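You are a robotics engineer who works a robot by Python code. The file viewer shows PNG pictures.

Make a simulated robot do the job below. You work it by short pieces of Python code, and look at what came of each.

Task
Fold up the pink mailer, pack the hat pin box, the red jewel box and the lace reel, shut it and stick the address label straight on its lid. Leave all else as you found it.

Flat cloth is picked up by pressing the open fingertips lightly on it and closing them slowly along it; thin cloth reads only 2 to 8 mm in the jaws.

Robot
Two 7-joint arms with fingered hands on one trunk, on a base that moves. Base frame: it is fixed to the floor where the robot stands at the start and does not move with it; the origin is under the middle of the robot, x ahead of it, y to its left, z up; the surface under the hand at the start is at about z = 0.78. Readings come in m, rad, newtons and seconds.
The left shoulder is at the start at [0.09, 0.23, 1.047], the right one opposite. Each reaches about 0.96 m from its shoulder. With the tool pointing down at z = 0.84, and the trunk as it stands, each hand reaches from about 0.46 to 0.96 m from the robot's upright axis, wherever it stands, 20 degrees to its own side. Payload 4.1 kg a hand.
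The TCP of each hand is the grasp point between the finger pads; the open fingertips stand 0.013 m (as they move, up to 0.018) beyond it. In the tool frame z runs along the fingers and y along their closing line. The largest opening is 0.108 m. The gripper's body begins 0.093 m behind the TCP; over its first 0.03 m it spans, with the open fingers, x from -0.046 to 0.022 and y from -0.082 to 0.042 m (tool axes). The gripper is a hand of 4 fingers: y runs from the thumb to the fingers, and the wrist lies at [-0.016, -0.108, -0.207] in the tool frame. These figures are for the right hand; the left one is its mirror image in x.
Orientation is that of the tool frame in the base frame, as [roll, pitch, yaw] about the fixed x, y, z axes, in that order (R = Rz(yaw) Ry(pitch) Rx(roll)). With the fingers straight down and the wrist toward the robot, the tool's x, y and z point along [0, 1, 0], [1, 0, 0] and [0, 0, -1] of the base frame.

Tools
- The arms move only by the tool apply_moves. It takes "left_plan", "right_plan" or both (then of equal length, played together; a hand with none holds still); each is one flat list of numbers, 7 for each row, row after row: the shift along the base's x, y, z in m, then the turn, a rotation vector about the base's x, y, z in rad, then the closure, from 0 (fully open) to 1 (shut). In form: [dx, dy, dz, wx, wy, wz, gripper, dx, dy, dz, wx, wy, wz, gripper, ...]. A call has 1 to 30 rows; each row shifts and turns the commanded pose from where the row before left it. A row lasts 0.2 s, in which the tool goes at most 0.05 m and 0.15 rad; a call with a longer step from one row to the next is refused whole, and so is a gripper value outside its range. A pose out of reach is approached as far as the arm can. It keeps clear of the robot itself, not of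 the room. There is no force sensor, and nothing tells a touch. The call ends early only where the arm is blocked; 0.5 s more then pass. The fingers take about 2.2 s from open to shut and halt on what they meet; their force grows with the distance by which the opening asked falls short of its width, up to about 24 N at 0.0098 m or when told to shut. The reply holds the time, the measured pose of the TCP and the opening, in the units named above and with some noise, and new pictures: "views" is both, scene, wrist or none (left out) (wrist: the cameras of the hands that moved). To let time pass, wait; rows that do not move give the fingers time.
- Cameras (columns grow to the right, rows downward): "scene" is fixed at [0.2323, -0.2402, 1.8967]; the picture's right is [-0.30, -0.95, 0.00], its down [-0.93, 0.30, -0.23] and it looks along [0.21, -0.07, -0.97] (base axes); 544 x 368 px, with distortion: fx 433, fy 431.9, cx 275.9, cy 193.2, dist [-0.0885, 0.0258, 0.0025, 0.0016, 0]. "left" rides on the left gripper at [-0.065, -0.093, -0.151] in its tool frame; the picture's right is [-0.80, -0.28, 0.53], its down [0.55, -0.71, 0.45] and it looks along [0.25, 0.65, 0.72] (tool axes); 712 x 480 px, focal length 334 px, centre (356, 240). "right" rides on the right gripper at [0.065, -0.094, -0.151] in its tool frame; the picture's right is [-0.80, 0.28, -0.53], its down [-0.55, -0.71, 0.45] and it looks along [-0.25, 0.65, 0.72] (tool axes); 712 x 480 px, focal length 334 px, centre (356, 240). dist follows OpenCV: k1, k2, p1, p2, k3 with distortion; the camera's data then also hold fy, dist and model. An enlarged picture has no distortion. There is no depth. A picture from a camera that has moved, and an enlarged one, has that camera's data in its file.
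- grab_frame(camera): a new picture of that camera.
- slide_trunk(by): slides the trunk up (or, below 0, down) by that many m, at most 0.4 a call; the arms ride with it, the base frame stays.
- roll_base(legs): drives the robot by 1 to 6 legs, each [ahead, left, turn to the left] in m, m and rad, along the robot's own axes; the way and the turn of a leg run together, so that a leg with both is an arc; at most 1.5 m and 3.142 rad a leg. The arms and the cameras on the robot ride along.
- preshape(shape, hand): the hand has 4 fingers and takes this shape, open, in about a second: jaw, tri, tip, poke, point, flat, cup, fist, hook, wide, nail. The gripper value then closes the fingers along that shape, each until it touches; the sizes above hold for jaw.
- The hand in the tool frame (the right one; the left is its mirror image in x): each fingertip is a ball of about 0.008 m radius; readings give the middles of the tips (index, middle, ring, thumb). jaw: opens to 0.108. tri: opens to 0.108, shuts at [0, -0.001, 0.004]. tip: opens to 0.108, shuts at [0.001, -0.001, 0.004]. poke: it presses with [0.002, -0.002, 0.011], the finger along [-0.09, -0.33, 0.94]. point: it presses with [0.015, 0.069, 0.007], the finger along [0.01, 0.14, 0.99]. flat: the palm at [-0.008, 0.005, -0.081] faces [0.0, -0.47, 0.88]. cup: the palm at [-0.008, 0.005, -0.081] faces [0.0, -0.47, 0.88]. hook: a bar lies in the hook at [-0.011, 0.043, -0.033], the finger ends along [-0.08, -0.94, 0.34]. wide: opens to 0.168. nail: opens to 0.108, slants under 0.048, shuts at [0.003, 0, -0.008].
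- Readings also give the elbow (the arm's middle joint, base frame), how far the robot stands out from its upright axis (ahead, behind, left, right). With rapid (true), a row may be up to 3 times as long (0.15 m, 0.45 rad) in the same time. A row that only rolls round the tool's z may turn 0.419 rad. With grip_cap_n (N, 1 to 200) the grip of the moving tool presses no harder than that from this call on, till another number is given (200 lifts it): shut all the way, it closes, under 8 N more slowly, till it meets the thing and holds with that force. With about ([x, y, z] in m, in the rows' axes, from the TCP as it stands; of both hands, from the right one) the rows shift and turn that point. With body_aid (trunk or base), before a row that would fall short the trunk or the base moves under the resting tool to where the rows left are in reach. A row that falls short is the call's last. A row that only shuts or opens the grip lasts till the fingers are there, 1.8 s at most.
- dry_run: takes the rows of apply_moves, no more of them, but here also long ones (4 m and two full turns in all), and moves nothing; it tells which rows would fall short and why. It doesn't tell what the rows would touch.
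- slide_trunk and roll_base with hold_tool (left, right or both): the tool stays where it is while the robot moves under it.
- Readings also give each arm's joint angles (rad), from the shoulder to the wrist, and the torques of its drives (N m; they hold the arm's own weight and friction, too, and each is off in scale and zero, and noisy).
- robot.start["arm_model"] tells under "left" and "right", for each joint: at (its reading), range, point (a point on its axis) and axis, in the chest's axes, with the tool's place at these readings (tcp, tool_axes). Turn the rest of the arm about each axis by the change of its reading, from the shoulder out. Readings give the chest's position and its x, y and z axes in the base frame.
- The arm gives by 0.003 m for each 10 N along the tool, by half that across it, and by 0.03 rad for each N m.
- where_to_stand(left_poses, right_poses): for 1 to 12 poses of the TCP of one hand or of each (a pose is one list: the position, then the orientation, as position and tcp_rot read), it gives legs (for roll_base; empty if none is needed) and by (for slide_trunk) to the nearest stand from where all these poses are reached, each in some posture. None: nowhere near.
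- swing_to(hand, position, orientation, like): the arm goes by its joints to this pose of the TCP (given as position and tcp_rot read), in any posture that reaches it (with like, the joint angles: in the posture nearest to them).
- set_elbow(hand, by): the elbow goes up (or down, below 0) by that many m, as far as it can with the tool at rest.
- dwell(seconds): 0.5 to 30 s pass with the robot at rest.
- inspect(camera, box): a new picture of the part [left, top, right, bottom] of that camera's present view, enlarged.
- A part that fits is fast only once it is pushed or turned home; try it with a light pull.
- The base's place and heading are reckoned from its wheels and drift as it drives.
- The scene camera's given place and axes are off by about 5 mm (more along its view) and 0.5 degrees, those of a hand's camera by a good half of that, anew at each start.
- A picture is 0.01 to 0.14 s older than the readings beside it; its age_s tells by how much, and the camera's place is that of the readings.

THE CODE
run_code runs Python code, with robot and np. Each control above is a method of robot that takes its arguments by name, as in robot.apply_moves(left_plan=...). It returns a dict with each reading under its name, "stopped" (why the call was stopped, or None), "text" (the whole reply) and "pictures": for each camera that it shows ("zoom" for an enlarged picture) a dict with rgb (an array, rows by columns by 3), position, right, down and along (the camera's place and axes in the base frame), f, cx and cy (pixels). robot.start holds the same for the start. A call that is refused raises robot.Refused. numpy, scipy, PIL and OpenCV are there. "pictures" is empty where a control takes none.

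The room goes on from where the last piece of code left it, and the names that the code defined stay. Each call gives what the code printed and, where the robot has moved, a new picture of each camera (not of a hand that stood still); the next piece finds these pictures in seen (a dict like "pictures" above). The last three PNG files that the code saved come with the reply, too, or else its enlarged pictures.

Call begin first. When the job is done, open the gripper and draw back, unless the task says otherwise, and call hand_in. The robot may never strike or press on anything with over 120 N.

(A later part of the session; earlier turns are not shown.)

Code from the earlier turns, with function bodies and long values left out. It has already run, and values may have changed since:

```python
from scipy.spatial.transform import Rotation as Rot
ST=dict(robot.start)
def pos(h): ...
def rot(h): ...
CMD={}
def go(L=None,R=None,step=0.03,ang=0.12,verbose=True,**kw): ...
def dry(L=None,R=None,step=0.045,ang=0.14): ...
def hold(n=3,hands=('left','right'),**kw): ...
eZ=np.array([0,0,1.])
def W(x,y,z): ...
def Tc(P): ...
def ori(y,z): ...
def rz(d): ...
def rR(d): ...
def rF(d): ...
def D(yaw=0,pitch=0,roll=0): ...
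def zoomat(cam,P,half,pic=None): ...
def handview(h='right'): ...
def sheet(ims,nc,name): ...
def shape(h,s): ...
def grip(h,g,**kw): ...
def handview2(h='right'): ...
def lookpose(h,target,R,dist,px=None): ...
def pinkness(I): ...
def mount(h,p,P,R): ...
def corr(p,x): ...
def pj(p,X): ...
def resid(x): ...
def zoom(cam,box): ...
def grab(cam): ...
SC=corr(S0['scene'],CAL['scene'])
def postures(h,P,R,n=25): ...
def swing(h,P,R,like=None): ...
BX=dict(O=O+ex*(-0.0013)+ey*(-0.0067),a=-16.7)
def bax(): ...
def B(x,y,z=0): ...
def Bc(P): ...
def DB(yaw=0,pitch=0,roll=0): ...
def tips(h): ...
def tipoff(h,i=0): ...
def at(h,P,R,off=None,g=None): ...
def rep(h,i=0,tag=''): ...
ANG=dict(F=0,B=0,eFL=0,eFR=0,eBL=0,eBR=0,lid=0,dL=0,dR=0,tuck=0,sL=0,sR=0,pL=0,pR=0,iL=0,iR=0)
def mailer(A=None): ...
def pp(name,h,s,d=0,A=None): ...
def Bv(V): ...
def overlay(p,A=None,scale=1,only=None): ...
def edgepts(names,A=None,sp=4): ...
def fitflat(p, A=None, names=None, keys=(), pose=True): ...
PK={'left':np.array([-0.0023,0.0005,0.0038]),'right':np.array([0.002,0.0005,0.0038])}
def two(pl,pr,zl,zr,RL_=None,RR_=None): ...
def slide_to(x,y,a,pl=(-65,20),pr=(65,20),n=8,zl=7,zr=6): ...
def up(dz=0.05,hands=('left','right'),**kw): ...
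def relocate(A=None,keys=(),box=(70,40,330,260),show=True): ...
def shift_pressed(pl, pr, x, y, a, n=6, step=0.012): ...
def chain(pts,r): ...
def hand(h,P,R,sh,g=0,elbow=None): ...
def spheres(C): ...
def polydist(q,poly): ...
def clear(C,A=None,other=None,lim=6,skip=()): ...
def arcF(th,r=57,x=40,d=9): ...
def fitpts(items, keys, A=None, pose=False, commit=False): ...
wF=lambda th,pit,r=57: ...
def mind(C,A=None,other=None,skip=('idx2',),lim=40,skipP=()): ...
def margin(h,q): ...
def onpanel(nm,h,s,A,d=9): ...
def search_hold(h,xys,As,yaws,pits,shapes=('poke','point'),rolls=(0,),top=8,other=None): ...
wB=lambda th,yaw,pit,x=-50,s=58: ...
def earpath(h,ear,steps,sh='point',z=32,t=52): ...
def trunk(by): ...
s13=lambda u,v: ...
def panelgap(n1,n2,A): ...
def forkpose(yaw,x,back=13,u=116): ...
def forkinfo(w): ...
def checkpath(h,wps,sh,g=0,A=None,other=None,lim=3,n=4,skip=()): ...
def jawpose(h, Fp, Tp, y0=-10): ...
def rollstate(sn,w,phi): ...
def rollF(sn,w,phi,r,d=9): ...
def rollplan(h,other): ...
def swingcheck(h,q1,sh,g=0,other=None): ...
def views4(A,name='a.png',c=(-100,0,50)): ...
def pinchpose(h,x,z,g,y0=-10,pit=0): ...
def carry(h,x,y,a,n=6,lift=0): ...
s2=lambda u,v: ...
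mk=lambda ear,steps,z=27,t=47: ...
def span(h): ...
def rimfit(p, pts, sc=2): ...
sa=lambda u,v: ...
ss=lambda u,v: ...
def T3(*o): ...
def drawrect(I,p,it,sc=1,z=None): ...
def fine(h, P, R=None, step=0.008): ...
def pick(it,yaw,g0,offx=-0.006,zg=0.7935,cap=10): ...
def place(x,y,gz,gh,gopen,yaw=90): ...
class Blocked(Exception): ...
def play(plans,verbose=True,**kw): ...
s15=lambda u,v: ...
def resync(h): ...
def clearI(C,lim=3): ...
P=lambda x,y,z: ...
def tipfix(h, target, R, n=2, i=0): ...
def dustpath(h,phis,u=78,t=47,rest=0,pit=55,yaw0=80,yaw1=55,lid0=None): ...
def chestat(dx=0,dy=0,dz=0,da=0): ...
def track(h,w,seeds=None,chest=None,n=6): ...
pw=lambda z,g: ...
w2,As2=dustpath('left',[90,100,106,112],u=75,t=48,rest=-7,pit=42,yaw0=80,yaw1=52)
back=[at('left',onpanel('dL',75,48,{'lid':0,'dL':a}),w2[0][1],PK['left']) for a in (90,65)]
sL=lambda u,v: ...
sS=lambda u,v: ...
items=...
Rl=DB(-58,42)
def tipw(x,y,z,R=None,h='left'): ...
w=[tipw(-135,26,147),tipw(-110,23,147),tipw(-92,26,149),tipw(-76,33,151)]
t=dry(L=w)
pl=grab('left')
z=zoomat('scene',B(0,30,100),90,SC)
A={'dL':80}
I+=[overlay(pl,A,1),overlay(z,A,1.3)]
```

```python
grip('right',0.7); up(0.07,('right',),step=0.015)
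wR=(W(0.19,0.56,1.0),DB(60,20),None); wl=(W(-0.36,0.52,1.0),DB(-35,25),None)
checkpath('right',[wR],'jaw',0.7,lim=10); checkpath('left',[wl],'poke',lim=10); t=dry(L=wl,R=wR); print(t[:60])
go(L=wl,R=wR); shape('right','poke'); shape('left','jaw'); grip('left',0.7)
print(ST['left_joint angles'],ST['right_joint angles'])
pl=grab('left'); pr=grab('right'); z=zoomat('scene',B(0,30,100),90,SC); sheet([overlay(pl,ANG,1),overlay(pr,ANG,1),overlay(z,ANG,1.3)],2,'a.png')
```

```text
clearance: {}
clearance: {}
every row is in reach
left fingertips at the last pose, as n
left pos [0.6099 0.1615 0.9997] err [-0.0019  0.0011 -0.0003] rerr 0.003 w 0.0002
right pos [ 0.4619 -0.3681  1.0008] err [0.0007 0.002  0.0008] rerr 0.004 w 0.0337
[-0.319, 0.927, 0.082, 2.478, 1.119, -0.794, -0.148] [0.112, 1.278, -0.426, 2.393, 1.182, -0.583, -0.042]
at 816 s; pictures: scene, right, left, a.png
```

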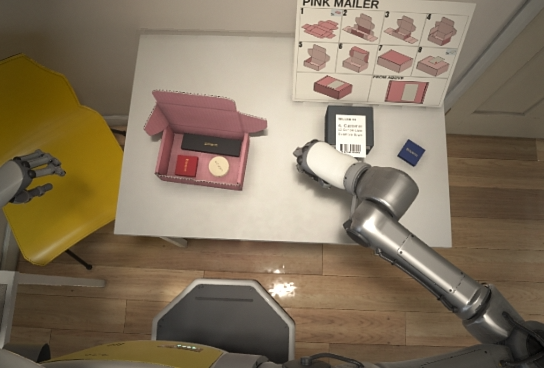

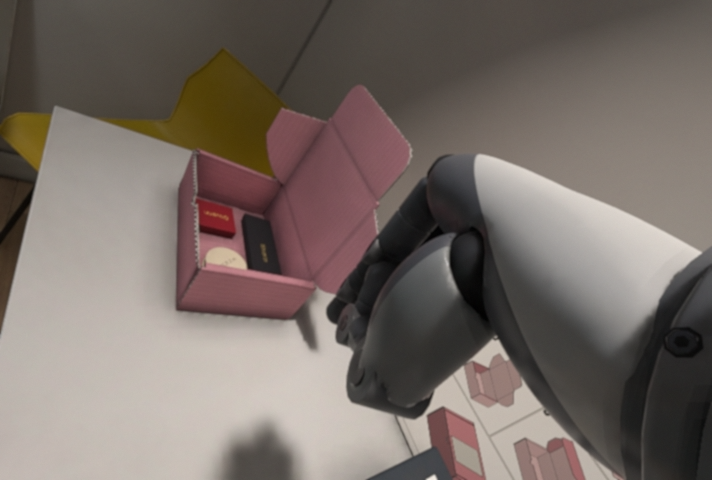

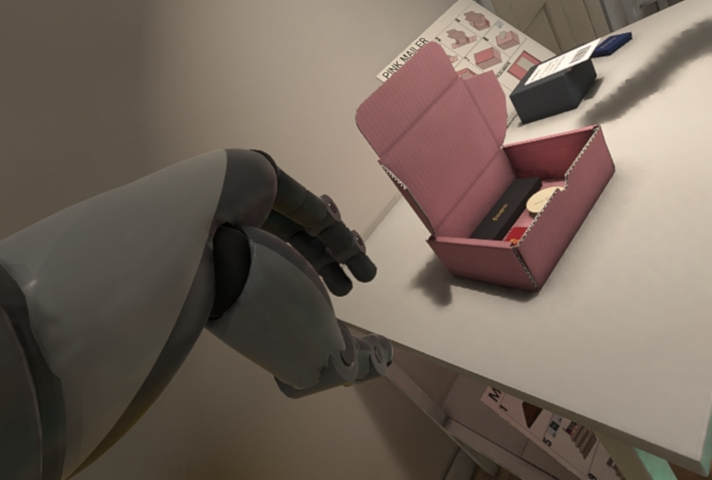

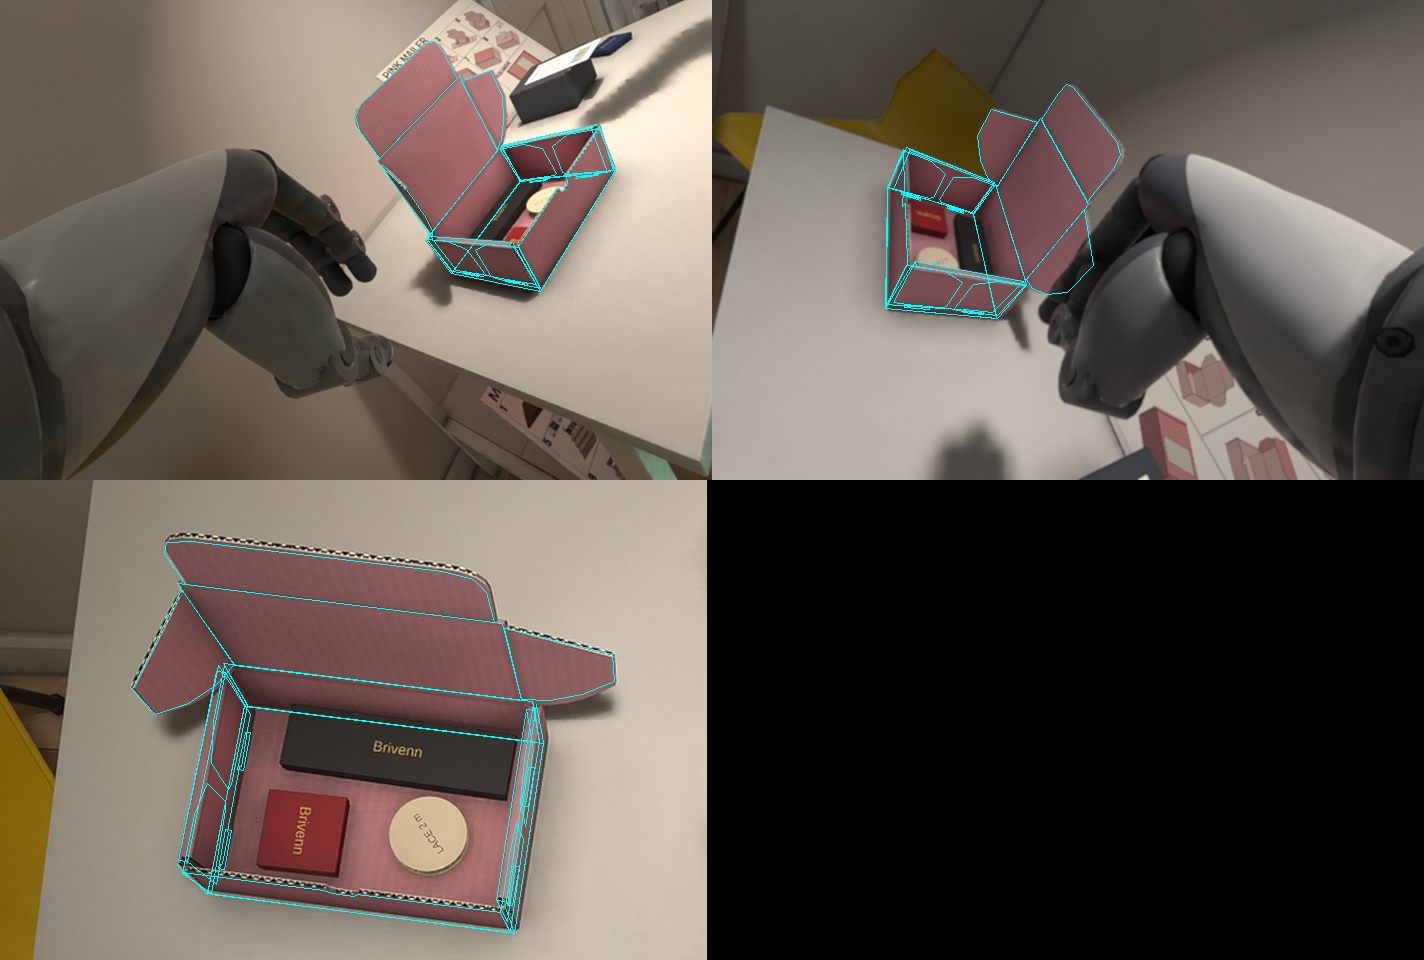

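```python
def fwp(h,x,z,g,pit=3):
    R=DB(0,pit); y=pp('F',0,z)[1]; return (B(x,y,z)-R.apply([0,0,0.003]),R,g)
wpL=[(B(-90,-100,170),DB(-10,10),0.7),fwp('left',-20,125,0.7),fwp('left',-20,85,0.7),fwp('left',-20,52,0.7)]
checkpath('left',wpL,'jaw',0.7,lim=8); print(dry(L=wpL)[:200])
wR,AsR=dustpath('right',[0,12,24,36,48,60,75,90,98],u=75,t=46,rest=0,pit=42,yaw0=80,yaw1=56)
Rr0=wR[0][1]; preR=[(wR[0][0]+bax()[1]*0.02+bax()[0]*0.07+eZ*0.04,Rr0,None),(wR[0][0]+bax()[1]*0.02,Rr0,None)]
checkpath('right',preR,'poke',lim=8); print(dry(R=preR+wR)[:200]); print(track('right',preR+wR,seeds=[np.array(ST['right_joint angles'])]))
HL=hand('left',wpL[-1][0],wpL[-1][1],'jaw',1.0)
for w_,A in zip(wR,AsR): print(round(A['lid']),A['dR'],clear(hand('right',w_[0],w_[1],'poke'),A,HL,6),clear(HL,A,None,6,skip=('idx2','mid2','ring2','thumb2')))
```

```text
clearance: {}
every row is in reach
left fingertips at the last pose, as now bent (base frame): [[0.576, -0.128, 0.833], [0.585, -0.112, 0.833], [0.592, -0.097, 0.837], [0.538, -0.099, 0.831]]
clearance: {}
every row is in reach
right fingertips at the last pose, as now bent (base frame): [[0.598, -0.261, 0.932], [0.574, -0.294, 0.97], [0.577, -0.313, 0.973], [0.57, -0.278, 0.965]]
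((np.True_, 0.47626956008130916), 0.48, np.float64(0.71), 0.0, array([ 0.42,  0.59, -0.03,  1.54,  1.86, -1.27, -1.12]), array([ 0.13,  0.46, -0.31,  2.04,  1.18, -0.71, -0.61]))
4 0 {'idx1-dR': -3, 'idx2-dR': 0, 'thumb2-dR': 3, 'idx0-dR': 0} {'thumb1-F': 4, 'idx1-F': 5}
15 12 {'idx2-dR': 0, 'idx1-dR': 2} {'thumb1-F': 4, 'idx1-F': 5}
25 24 {'idx2-dR': 0, 'idx1-dR': 4} {'thumb1-F': 4, 'idx1-F': 5}
31 36 {'idx2-dR': 0, 'idx1-dR': 5} {'thumb1-F': 4, 'idx1-F': 5}
27 48 {'idx2-dR': 0, 'idx1-dR': 3} {'thumb1-F': 4, 'idx1-F': 5}
21 60 {'idx2-dR': 0, 'idx1-dR': 1} {'thumb1-F': 4, 'idx1-F': 5}
13 75 {'idx2-dR': 0, 'idx1-dR': -1} {'thumb1-F': 4, 'idx1-F': 5}
4 90 {'idx2-dR': -1, 'idx1-dR': -2} {'thumb1-F': 4, 'idx1-F': 5}
-1 98 {'idx2-dR': -1, 'idx1-dR': -2} {'thumb1-F': 4, 'idx1-F': 5}
at 816 s; pictures: scene
```

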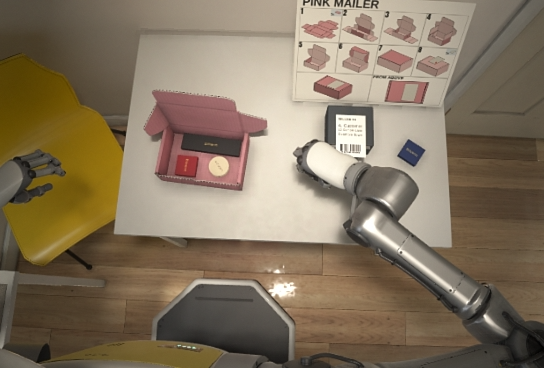

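```python
def dustpath(h,phis,u=78,t=47,rest=0,pit=55,yaw0=80,yaw1=55,lid0=None,thmax=40):
    nm='dL' if h=='left' else 'dR'; sx=-1 if h=='left' else 1; out=[]; As=[]
    lid0=ANG['lid'] if lid0 is None else lid0
    for ph in phis:
        M=0.09*np.clip((ph-rest)/35,0,1); th=min(thmax,lid0+35*(M/(t+4)*np.cos(np.radians(ph))*u)/0.14)
        A={'lid':th,nm:ph}; yaw=sx*np.interp(ph,[0,120],[yaw0,yaw1])
        out.append(at(h,onpanel(nm,u,t,A),DB(yaw,pit),PK[h])); As.append(A)
    return out,As
go(L=wpL[:2]); eL_=fine('left',wpL[2][0]); go(L=(wpL[3][0]-eL_,None,None),step=0.008)
grip('left',1.0,grip_cap_n=200); print(ST['left_grip_width'],Bc(tips('left')).tolist(),ST['left_joint torques'])
up(-0.003,('left',),step=0.003); hold(1,('left',),verbose=False); print(Bc(tips('left')).tolist(),ST['left_joint torques'],(pos('left')-CMD['left'][0])*1000)
wR,AsR=dustpath('right',[0,12,24,36,48,60,75,90,98],u=75,t=43,rest=0,pit=42,yaw0=80,yaw1=56,thmax=22)
go(R=preR[0]); go(R=preR[1],step=0.015); go(R=wR[:7],step=0.011); rep('right')
pr=grab('right'); z=zoomat('scene',B(0,30,100),90,SC); sheet([overlay(pr,AsR[6],1),overlay(z,AsR[6],1.3)],2,'a.png')
```

```text
left pos [ 0.5548 -0.1101  0.9083] err [-0.001  -0.0014 -0.0007] rerr 0.005 w 0.0328
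left pos [ 0.5601 -0.1125  0.836 ] err [-0.0008 -0.0018 -0.0015] rerr 0.005 w 0.0328
0.0 [[-9.1, -66.7, 52.1], [-28.7, -66.8, 50.9], [-46.8, -66.3, 54.0], [-17.4, -80.0, 51.4]] [10.9, 2.83, 5.31, 4.51, -1.13, -0.28, 0.04]
[[-11.3, -65.0, 51.0], [-29.5, -66.3, 50.7], [-46.9, -68.5, 55.1], [-18.0, -79.6, 52.0]] [9.4, 2.3, 4.04, 3.51, -0.32, 0.07, -0.05] [-0.0022 -1.3765  1.3582]
right pos [ 0.615  -0.3951  0.9721] err [0.0004 0.0028 0.0002] rerr 0.002 w 0.0
right pos [ 0.6457 -0.3338  0.9313] err [ 0.0011  0.0009 -0.0006] rerr 0.002 w 0.0
right pos [ 0.5835 -0.2772  0.9229] err [ 0.0005 -0.0004  0.0002] rerr 0.004 w 0.0
 [115.6  20.9 140. ] [ 0.5 -0.4  0.2] [0.0018, 0.002, 0.0044] [14.55, 7.91, 7.95, 7.19, -0.38, 0.58, 0.36]
at 834 s; pictures: scene, right, left, a.png
```

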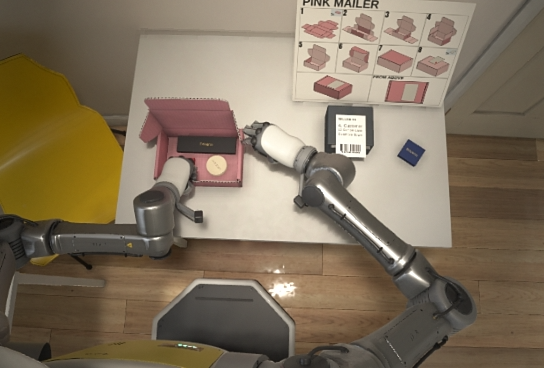

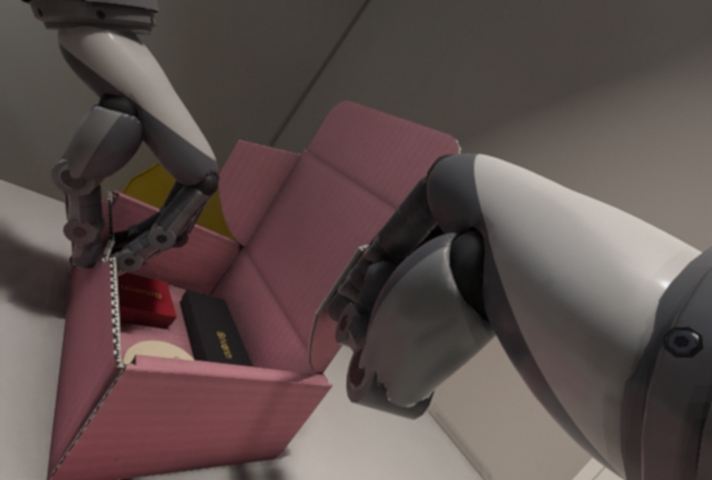

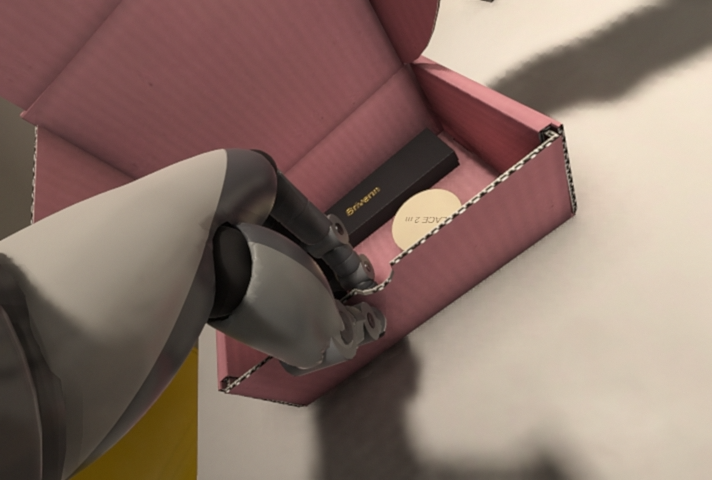

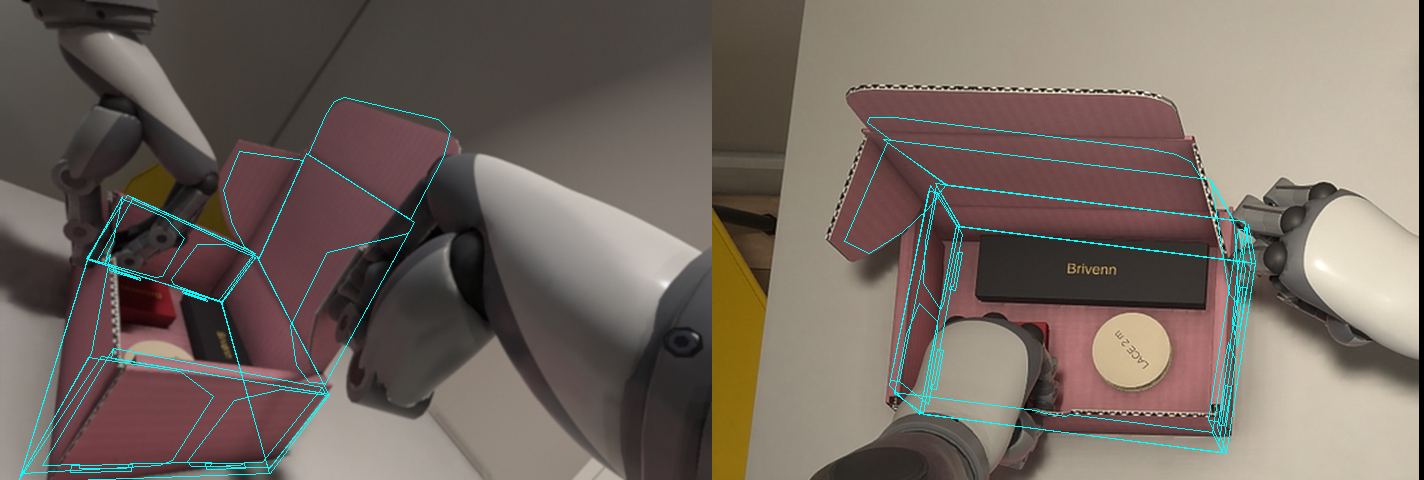

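```python
s13=lambda u,v:((u-712+0.5)/1.3-0.5,(v+0.5)/1.3-0.5)
BXs=dict(O=BX['O'].copy(),a=BX['a'])
items=[(z,'dL',(105,64),s13(827,238)),(z,'dL',(59,64),s13(851,260)),(z,'lid',(97,135),s13(1192,138)),(z,'lid',(-97,135),s13(866,131)),(z,'dR',(105,64),s13(1222,232)),(z,'sL',(-70,74),s13(888,402)),(z,'base',(107.5,0),s13(1231,436)),
 (pr,'dL',(105,64),(239,141)),(pr,'sR',(70,74),(331,385)),(pr,'dR',(105,64),(361,248)),(pr,'sR',(-70,74),(120,368))]
Acur=fitpts(items,['dL','lid','dR'],A={'dR':65,'lid':10},pose=True)
sheet([overlay(pr,Acur,1),overlay(z,Acur,1.3)],2,'a.png'); print(Bc(tips('right')[0]),Bc(tips('left')).tolist())
```

```text
{'dL': 65.0, 'lid': 4.9, 'dR': 75.4} pose [-5.1 -2.8  6.6] res [ 0. -1. -0.  0.  2. -5. -1. -3.  1. 13.  2.  5.  1.  3.  3. -0. -0. -3.  2.  0.  5. -4.]
[122.4  10.3 140. ] [[-14.5, -63.5, 51.3], [-32.8, -62.4, 50.9], [-49.7, -61.8, 54.6], [-22.2, -76.1, 51.4]]
at 834 s; pictures: a.png
```

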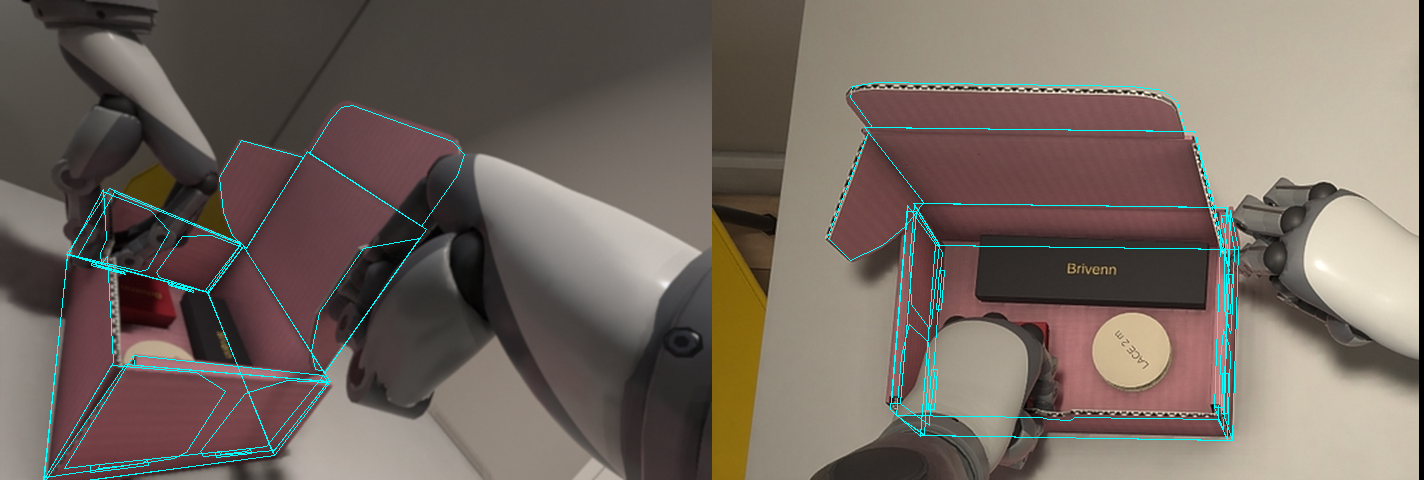

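```python
Rr=DB(70,42)
w=[tipw(140,22,141,Rr,'right'),tipw(150,40,143,Rr,'right'),tipw(150,52,145,Rr,'right')]
go(R=w,step=0.012); up(-0.003,('left',),step=0.003); hold(1,('left',),verbose=False); print(Bc(tips('left')).tolist(),ST['left_joint torques'],(pos('left')-CMD['left'][0])*1000)
pr=grab('right'); pl=grab('left'); z=zoomat('scene',B(0,30,100),90,SC); A=dict(Acur,dR=42); sheet([overlay(pr,A,1),overlay(z,A,1.3),overlay(pl,A,1)],2,'a.png')
```

```text
right pos [ 0.6171 -0.3144  0.9292] err [0.001  0.0016 0.0007] rerr 0.005 w 0.0
[[-13.7, -63.0, 50.7], [-31.8, -61.9, 49.9], [-49.7, -61.7, 54.1], [-22.2, -75.9, 51.0]] [8.23, 3.26, 3.47, 2.4, 0.21, -0.1, -0.07] [-1.3022 -0.4765  3.3582]
at 837 s; pictures: scene, right, a.png
```

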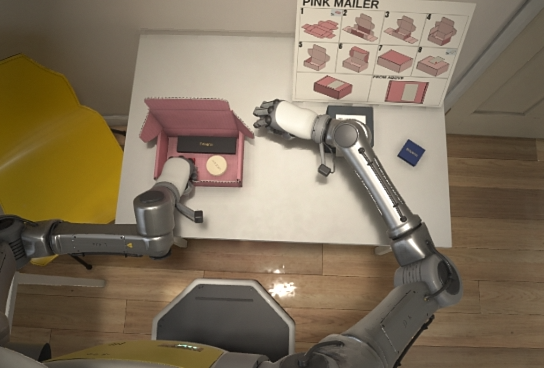

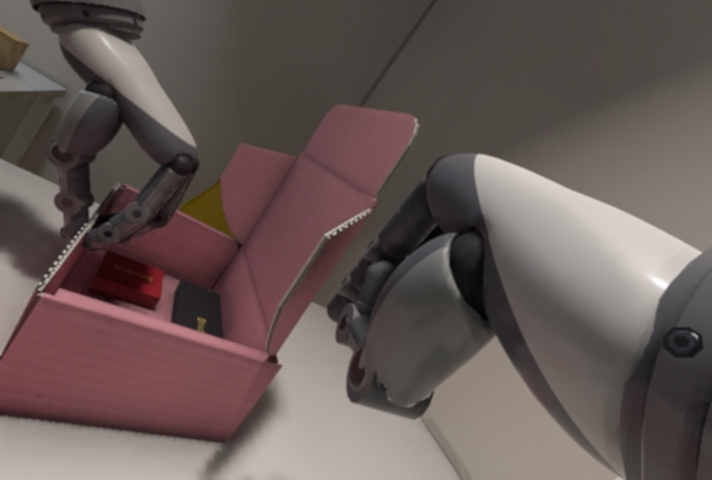

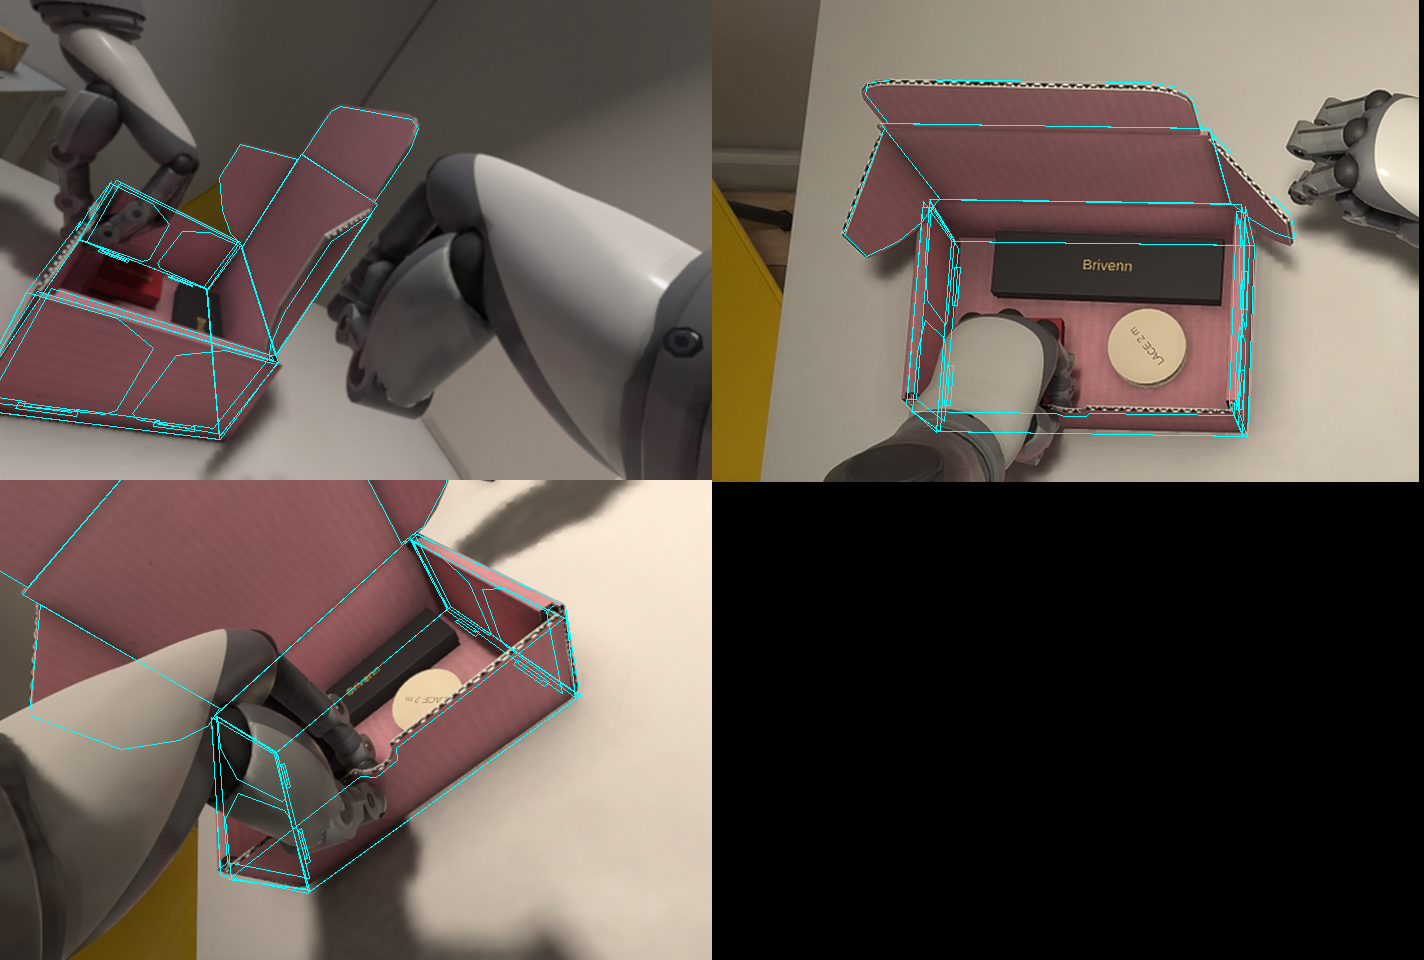

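```python
ANG.update(dL=65.5,lid=4.7,dR=46)
wR,AsR=dustpath('right',[40,50,62,75,88,100],u=75,t=44,rest=46,pit=42,yaw0=80,yaw1=56,thmax=12)
print([Bc(w_[0]+w_[1].apply(PK['right'])).tolist() for w_ in wR])
t=dry(R=wR); print(t[:40]); go(R=wR,step=0.01); rep('right')
pr=grab('right'); pl=grab('left'); z=zoomat('scene',B(0,30,100),90,SC); A=AsR[-1]; sheet([overlay(pr,A,1),overlay(z,A,1.3),overlay(pl,A,1)],2,'a.png')
```

```text
[[136.5, 47.9, 147.2], [132.2, 38.1, 145.4], [125.6, 25.6, 141.2], [117.1, 20.2, 140.3], [107.5, 24.1, 145.2], [98.2, 32.4, 150.9]]
every row is in reach
right fingertips a
right pos [ 0.6145 -0.2604  0.9361] err [0.0008 0.0002 0.0017] rerr 0.005 w 0.0
 [ 99.4  31.3 152.2] [0.8 0.2 1.7] [0.0028, -0.0015, 0.0026] [17.56, 7.29, 9.52, 6.85, -0.68, 1.03, 0.32]
at 840 s; pictures: scene, right, a.png
```

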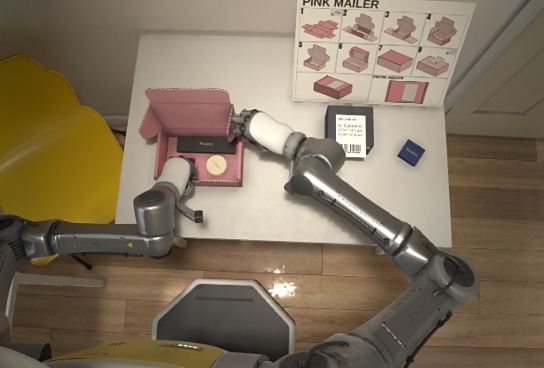

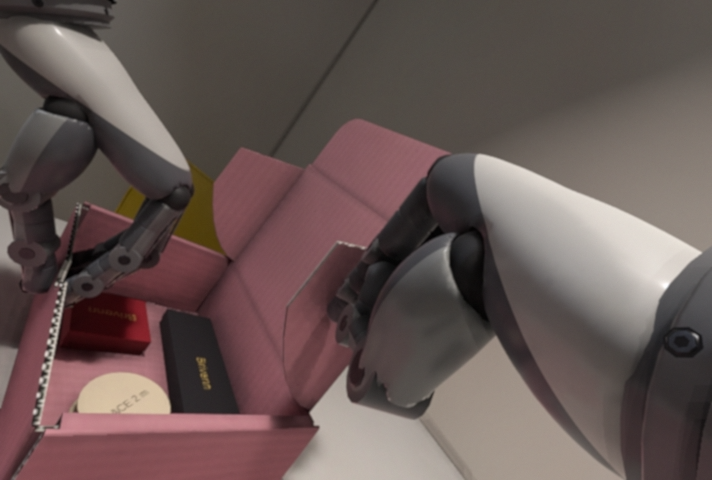

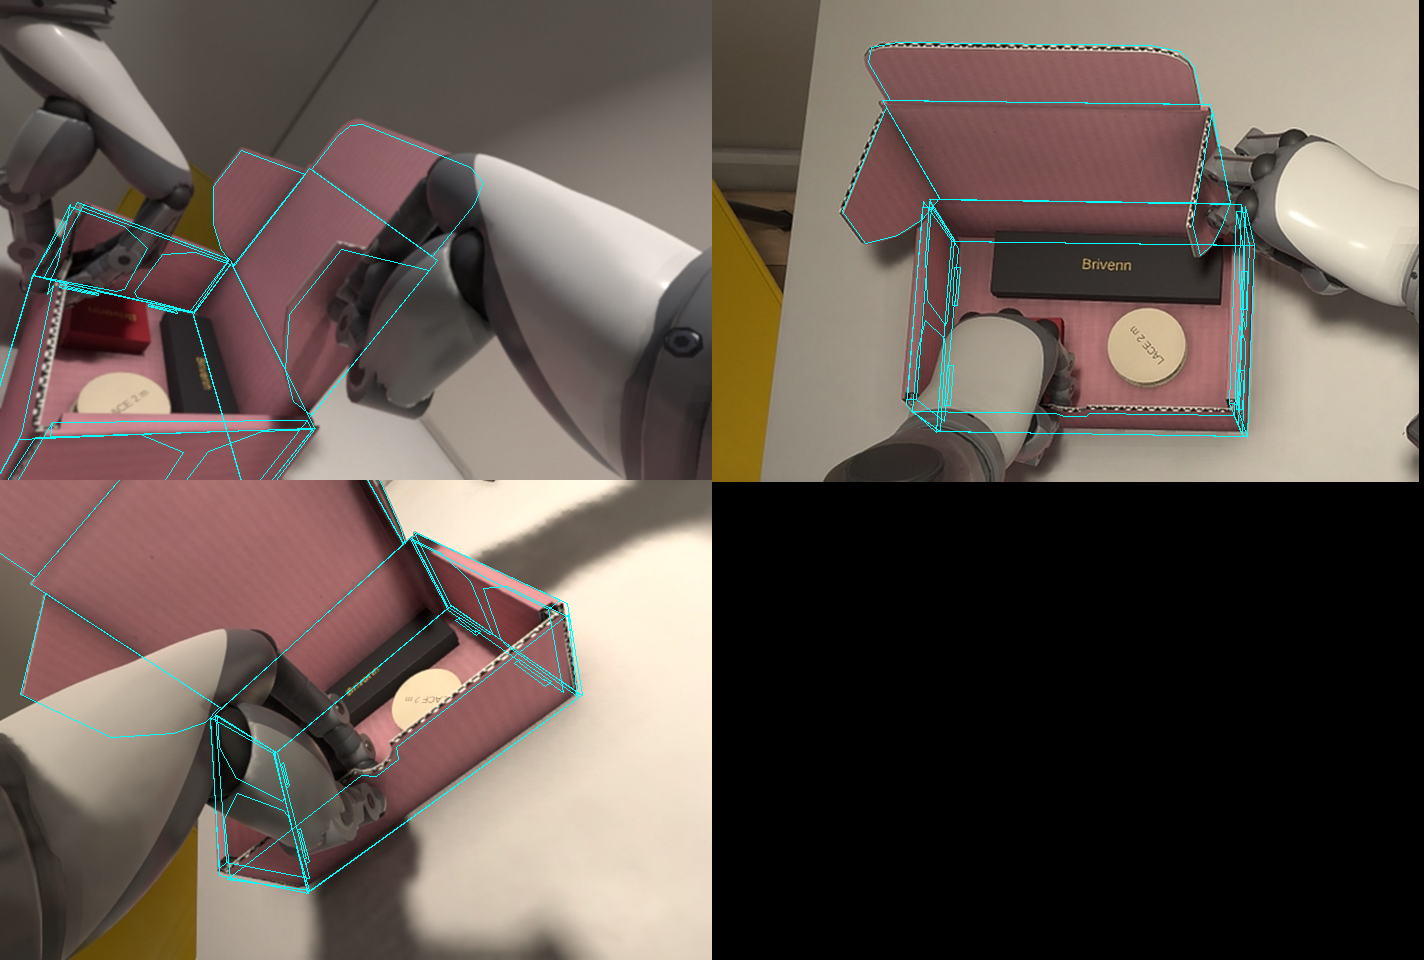

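```python
w2,As2=dustpath('right',[107,113],u=75,t=44,rest=46,pit=42,yaw0=80,yaw1=56,thmax=12)
go(R=w2,step=0.006); rep('right')
pr=grab('right'); z=zoomat('scene',B(0,30,100),90,SC); A=As2[-1]; I=[overlay(pr,A,1),overlay(z,A,1.3)]
go(R=[wR[-1],wR[-2],tipw(125,26,147,Rr,'right'),tipw(150,32,150,Rr,'right')],step=0.012)
pr=grab('right'); z=zoomat('scene',B(0,30,100),90,SC); A={'dR':80}; I+=[overlay(pr,A,1),overlay(z,A,1.3)]; sheet(I,2,'a.png')
```

```text
right pos [ 0.6266 -0.2538  0.9398] err [-0.0011  0.0009  0.001 ] rerr 0.003 w 0.0
 [ 87.7  42.5 157. ] [-1.1  0.9  1. ] [0.0021, 0.0008, 0.0032] [17.78, 6.44, 8.74, 7.04, -0.75, 1.1, 0.35]
right pos [ 0.5981 -0.3088  0.9345] err [0.0009 0.0008 0.001 ] rerr 0.007 w 0.0
at 844 s; pictures: scene, right, a.png
```

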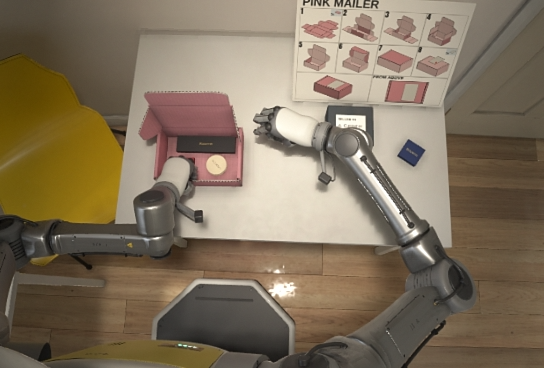

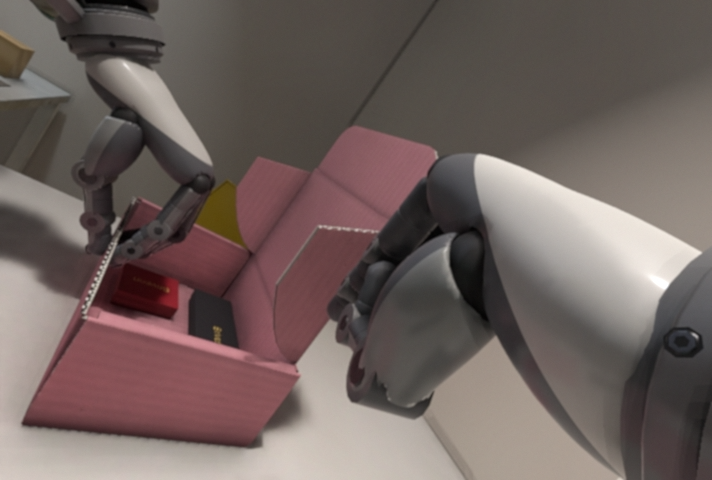

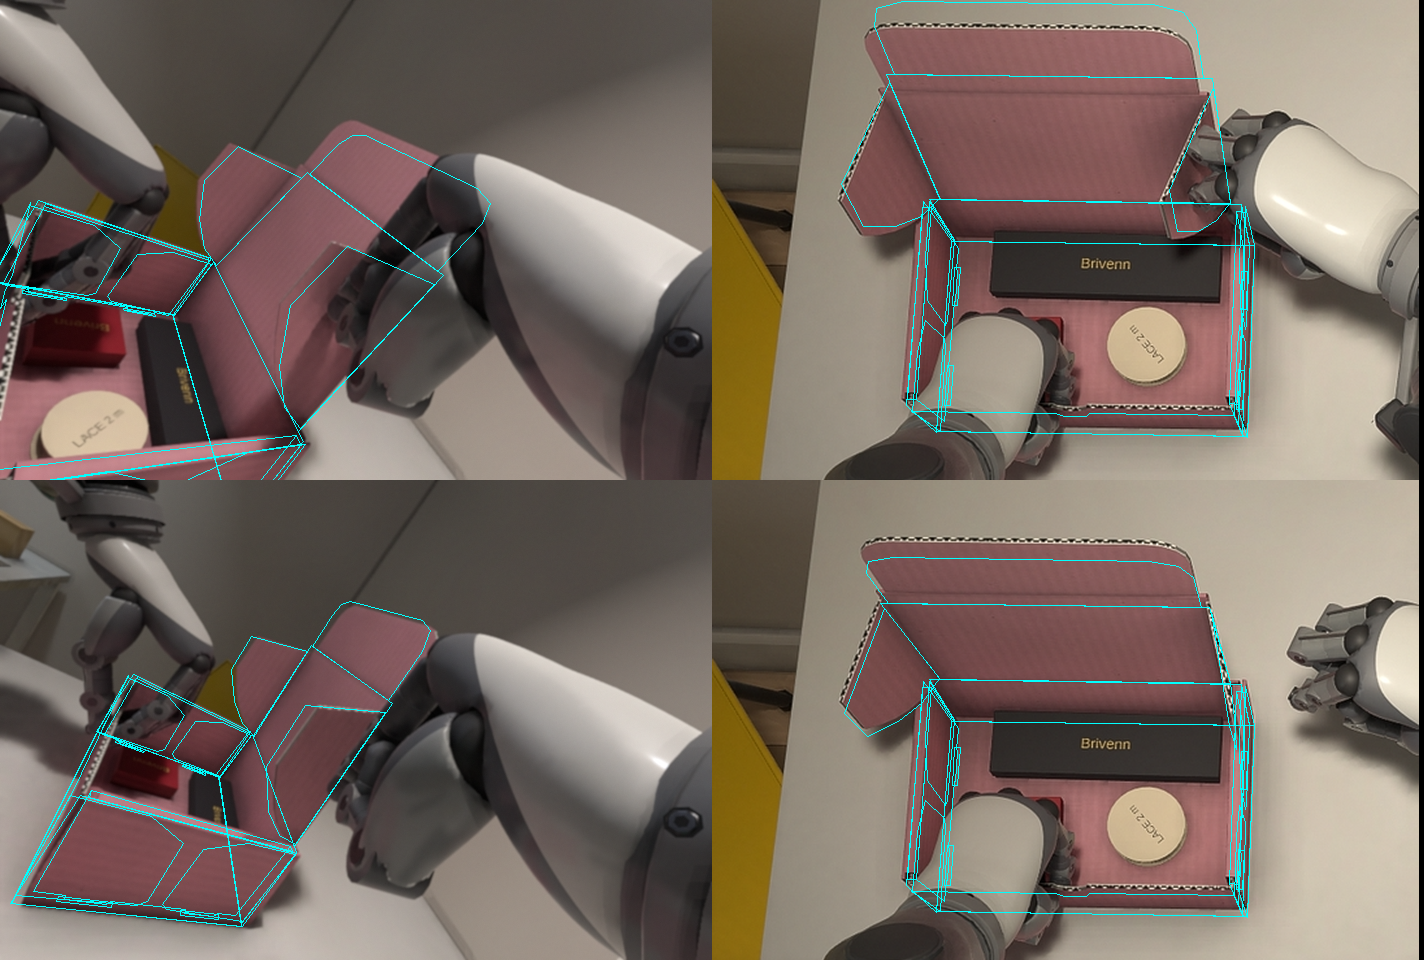

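```python
sS=lambda u,v:((u-712+0.5)/1.3-0.5,(v-480+0.5)/1.3-0.5)
items=[(z,'dL',(105,64),sS(840,704)),(z,'dL',(59,64),sS(865,731)),(z,'lid',(97,135),sS(1207,595)),(z,'lid',(-97,135),sS(877,594)),(z,'sL',(-70,74),sS(903,880)),(z,'base',(107.5,0),sS(1246,911)),
 (pr,'dL',(105,64),(259,157)),(pr,'sR',(70,74),(299,376)),(pr,'dR',(105,64),(318,227)),(pr,'dR',(59,64),(276,283)),(pr,'sR',(-70,74),(84,318)),(pr,'base',(107.5,0),(23,423))]
fitpts(items,['dL','lid','dR'],A={'dR':78},pose=True,commit=True)
sheet([overlay(pr,ANG,1),overlay(z,ANG,1.3)],2,'a.png')
def bdir(v): a,b=bax(); return a*v[0]+b*v[1]+eZ*v[2]
def tuckpose(h,hh,s,th,ph,psi,lag=0,g=None):
    A={'lid':th,'tuck':ph}; sx=1 if h=='right' else -1
    o,a,u,n,_=mailer({'lid':th,'tuck':ph-lag})['tuck']
    R=ori(bdir(-n),bdir(-u*np.cos(np.radians(psi))-a*sx*np.sin(np.radians(psi))))
    return (Bv(pp('tuck',hh,s,0,A))[0]-R.apply([0,0,0.003]),R,g),A
HL=hand('left',pos('left'),rot('left'),'jaw',1.0); qR=np.array(ST['right_joint angles'])
for psi in (0,20,40,60):
  for thE in (-15,0):
    S=[(1,0,0),(6,15,5),(thE/3,40,12),(2*thE/3,70,12),(thE,96,12)]
    P=[tuckpose('right',55,48,th,ph,psi,lag) for th,ph,lag in S]; cl={}
    for w_,A in P:
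        for k,v in clear(hand('right',w_[0],w_[1],'jaw',1.0),A,HL,15,skip=[(f+k,'tuck') for f in('idx','mid','ring','thumb') for k in '12']).items(): cl[k]=min(v,cl.get(k,99))
    b=track('right',[p_[0] for p_ in P],seeds=[qR]); print(psi,thE,cl,b[1:] if b else None)
```

```text
{'dL': 65.5, 'lid': 2.4, 'dR': 80.3} pose [-1.4  2.5  0.4] res [ 1. -1. -0. -1.  0. -1.  1. -2.  2.  2.  0.  0. -2.  0.  1. -4. -2. -0. -1.  2.  4. -2. -3. -0.]
0 -15 {'idx0-tuck': 8, 'thumb0-tuck': -16, 'flange-lid': -24, 'palm-lid': -6, 'wrist-lid': 4, 'thumb0-lid': 5, 'flange-dL': -24, 'wrist-dL': 4, 'palm-dL': 13, 'wrist-tuck': 9, 'flange-tuck': -20, 'palm-tuck': -11} None
0 0 {'idx0-tuck': 8, 'flange-lid': -30, 'flange-dL': -36, 'flange-tuck': 4, 'thumb0-tuck': -2, 'palm-lid': -19, 'wrist-lid': -6, 'thumb0-lid': -10, 'wrist-dL': -7, 'palm-dL': 9, 'palm-tuck': -18} None
20 -15 {'idx0-tuck': 12, 'thumb0-tuck': -17, 'flange-tuck': -8, 'palm-tuck': -18, 'cam-lid': 15, 'flange-dL': -32, 'cam-dL': 15, 'wrist-dL': -15} None
20 0 {'idx0-tuck': 12, 'thumb0-tuck': -9, 'flange-tuck': -8, 'palm-tuck': -18, 'cam-lid': 3, 'flange-dL': -36, 'cam-dL': 3, 'wrist-dL': -27} None
40 -15 {'thumb0-tuck': -15, 'idx0-tuck': 14, 'palm-tuck': -2, 'flange-dL': 5, 'cam-dL': -2, 'wrist-dL': -2} None
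40 0 {'thumb0-tuck': -16, 'idx0-tuck': 14, 'flange-tuck': 14, 'palm-tuck': -3, 'wrist-F': 9, 'wrist-eFL': 6, 'cam-dL': -16, 'wrist-dL': 8, 'wrist-sL': 1, 'wrist-pL': 1, 'wrist-iL': 4, 'flange-OTHER': -8, 'palm-OTHER': -12} None
60 -15 {'thumb0-tuck': -2, 'cam-dL': -2, 'flange-OTHER': -19, 'wrist-OTHER': -8, 'palm-OTHER': 1} (0.02, np.float64(1.8), 0.0, array([ 0.5 , -0.38, -0.39,  1.71,  1.75,  1.87, -0.96]), array([ 0.46, -0.31, -0.63,  1.19,  1.17,  1.8 , -1.44]))
60 0 {'thumb0-tuck': -1, 'wrist-OTHER': -9, 'flange-OTHER': -34, 'wrist-F': -4, 'wrist-eFL': -3, 'cam-dL': 12, 'wrist-sL': -3, 'wrist-pL': -1, 'wrist-iL': -1, 'palm-OTHER': -29, 'thumb0-OTHER': 7} (0.02, np.float64(1.72), 0.0, array([ 0.5 , -0.38, -0.39,  1.71,  1.75,  1.87, -0.96]), array([ 0.33, -0.26, -0.74,  1.26,  1.02,  1.72, -1.62]))
at 844 s; pictures: a.png
```

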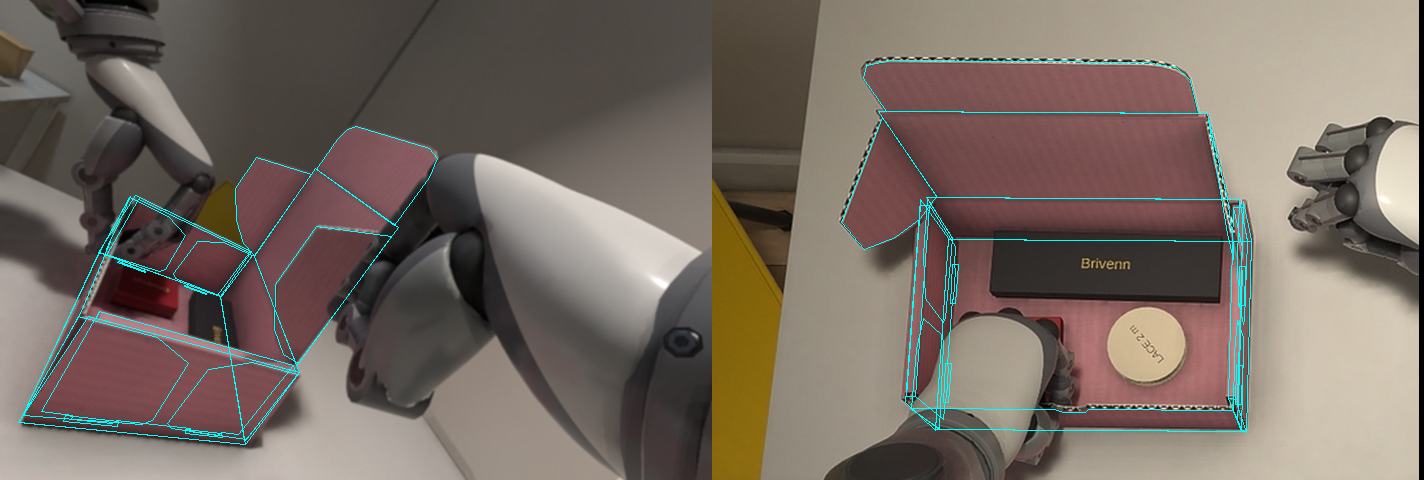

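```python
def mkR(y,z):
    z=z/np.linalg.norm(z); y=y-z*(y@z); y/=np.linalg.norm(y); return Rot.from_matrix(np.c_[np.cross(y,z),y,z])
def tuckpose(h,hh,s,th,ph,psi,lag=0,g=None):
    A={'lid':th,'tuck':ph}; sx=1 if h=='right' else -1
    o,a,u,n,_=mailer({'lid':th,'tuck':ph-lag})['tuck']
    R=mkR(bdir(-n),bdir(-u*np.cos(np.radians(psi))-a*sx*np.sin(np.radians(psi))))
    return (Bv(pp('tuck',hh,s,0,A))[0]-R.apply([0,0,0.003]),R,g),A
print((tuckpose('right',55,48,0,0,0)[0][1]*DB(0).inv()).magnitude())
for psi in (0,20,40,60):
  for thE in (-15,0):
    S=[(1,0,0),(6,15,5),(thE/3,40,12),(2*thE/3,70,12),(thE,96,12)]
    P=[tuckpose('right',55,48,th,ph,psi,lag) for th,ph,lag in S]; cl={}
    for w_,A in P:
        for k,v in clear(hand('right',w_[0],w_[1],'jaw',1.0),A,HL,15,skip=[(f+k,'tuck') for f in('idx','mid','ring','thumb') for k in '12']).items(): cl[k]=min(v,cl.get(k,99))
    b=track('right',[p_[0] for p_ in P],seeds=[qR]); print(psi,thE,cl,b[1:] if b else None)
```

```text
0.04014257279586959
0 -15 {'cam-OTHER': -18, 'flange-OTHER': 3, 'wrist-OTHER': -38} (0.34, np.float64(1.19), 0.0, array([ 1.22,  0.7 , -1.27,  2.  ,  0.73, -1.5 ,  1.53]), array([ 0.47,  0.46, -1.15,  1.67, -1.27, -1.19,  1.81]))
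0 0 {'flange-OTHER': 11, 'cam-OTHER': -28, 'wrist-OTHER': -9} (0.34, np.float64(1.29), 0.0, array([ 1.22,  0.7 , -1.27,  2.  ,  0.73, -1.5 ,  1.53]), array([ 0.42,  0.44, -1.16,  1.53, -1.64, -1.29,  2.05]))
20 -15 {'cam-OTHER': 15} (0.33, np.float64(0.62), 0.0, array([ 0.91,  0.7 , -0.95,  2.04,  0.65, -1.34,  1.45]), array([ 0.29,  0.49, -0.82,  1.67, -1.59, -0.62,  2.23]))
20 0 {'cam-OTHER': 9} (0.33, np.float64(0.7), 0.0, array([ 0.91,  0.7 , -0.95,  2.04,  0.65, -1.34,  1.45]), array([ 0.43,  0.6 , -1.12,  1.56, -1.8 , -1.05,  2.46]))
40 -15 {} (0.02, np.float64(0.53), 0.013, array([ 2.09,  0.57, -2.5 ,  1.99,  2.75,  0.53,  0.61]), array([ 0.8 ,  0.84, -1.44,  1.98,  1.85,  0.99, -0.67]))
40 0 {} (0.02, np.float64(0.53), 0.013, array([ 2.09,  0.57, -2.5 ,  1.99,  2.75,  0.53,  0.61]), array([ 0.63,  0.77, -1.41,  1.89,  1.42,  1.08, -0.64]))
60 -15 {'thumb0-tuck': 14, 'thumb1-dR': 9, 'thumb0-dR': 2} (0.35, np.float64(0.49), 0.0, array([ 1.7 ,  0.9 , -2.12,  1.98,  2.51,  0.49,  0.56]), array([ 0.72,  0.81, -1.38,  1.75,  1.29,  0.85,  0.01]))
60 0 {'thumb0-tuck': 14, 'thumb1-dR': 9, 'thumb0-dR': 2} (0.35, np.float64(0.49), 0.0, array([ 1.7 ,  0.9 , -2.12,  1.98,  2.51,  0.49,  0.56]), array([ 0.63,  0.76, -1.38,  1.66,  1.01,  1.03, -0.03]))
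at 844 s; pictures: none, as the robot has not moved
```

```python
w=[(B(215,20,190),DB(65,35),None),(B(260,-30,300),DB(35,10),None)]
checkpath('right',w,'poke',other=HL,lim=15); t=dry(R=w); print(t[:60]); assert t.startswith('every')
go(R=w); shape('right','jaw'); grip('right',0.65)
PSI=24
w0,_=tuckpose('right',58,46,ANG['lid'],0,PSI,0,0.65)
app=[(w0[0]-w0[1].apply([0,0,0.06]),w0[1],0.65),(w0[0]-w0[1].apply([0,0,0.03]),w0[1],0.65),w0]
checkpath('right',app,'jaw',0.65,other=HL,lim=12)
S=[(6,8,2),(7,18,5),(3,32,8),(-2,48,8),(-6,64,8),(-9,80,8),(-10,94,8)]
P=[tuckpose('right',58,46,th,ph,PSI,lag) for th,ph,lag in S]
for w_,A in P: print(A,clear(hand('right',w_[0],w_[1],'jaw',1.0),A,HL,30,skip=[(f+k,'tuck') for f in('idx','mid','ring','thumb') for k in '012']))
print(dry(R=app+[p_[0] for p_ in P])[:300]); print(track('right',app+[p_[0] for p_ in P],seeds=[np.array(ST['right_joint angles'])]))
```

```text
clearance: {}
every row is in reach
right fingertips at the last pose, as 
right pos [ 0.509  -0.3894  1.0817] err [0.001  0.0012 0.0007] rerr 0.004 w 0.0
clearance: {}
{'lid': 6, 'tuck': 8} {'ring2-lid': 29}
{'lid': 7, 'tuck': 18} {'ring2-lid': 28}
{'lid': 3, 'tuck': 32} {'ring2-lid': 28}
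{'lid': -2, 'tuck': 48} {'ring2-lid': 28}
{'lid': -6, 'tuck': 64} {'ring2-lid': 28}
{'lid': -9, 'tuck': 80} {'ring2-lid': 28, 'ring2-dR': 26, 'cam-OTHER': 16}
{'lid': -10, 'tuck': 94} {'ring2-lid': 28, 'ring2-dR': 20, 'thumb0-dR': 29, 'cam-OTHER': 23}
every row is in reach
right fingertips at the last pose, as now bent (base frame): [[0.661, -0.218, 1.018], [0.662, -0.236, 1.016], [0.66, -0.254, 1.016], [0.646, -0.224, 0.965]]
((np.True_, np.float64(0.14916818961493172)), 0.32, np.float64(0.15), 0.0, array([ 1.  ,  0.88, -0.98,  2.13,  0.77, -1.21,  1.54]), array([ 0.41,  0.61, -1.01,  1.6 , -1.73, -0.83,  2.5 ]))
at 849 s; pictures: scene, right
```

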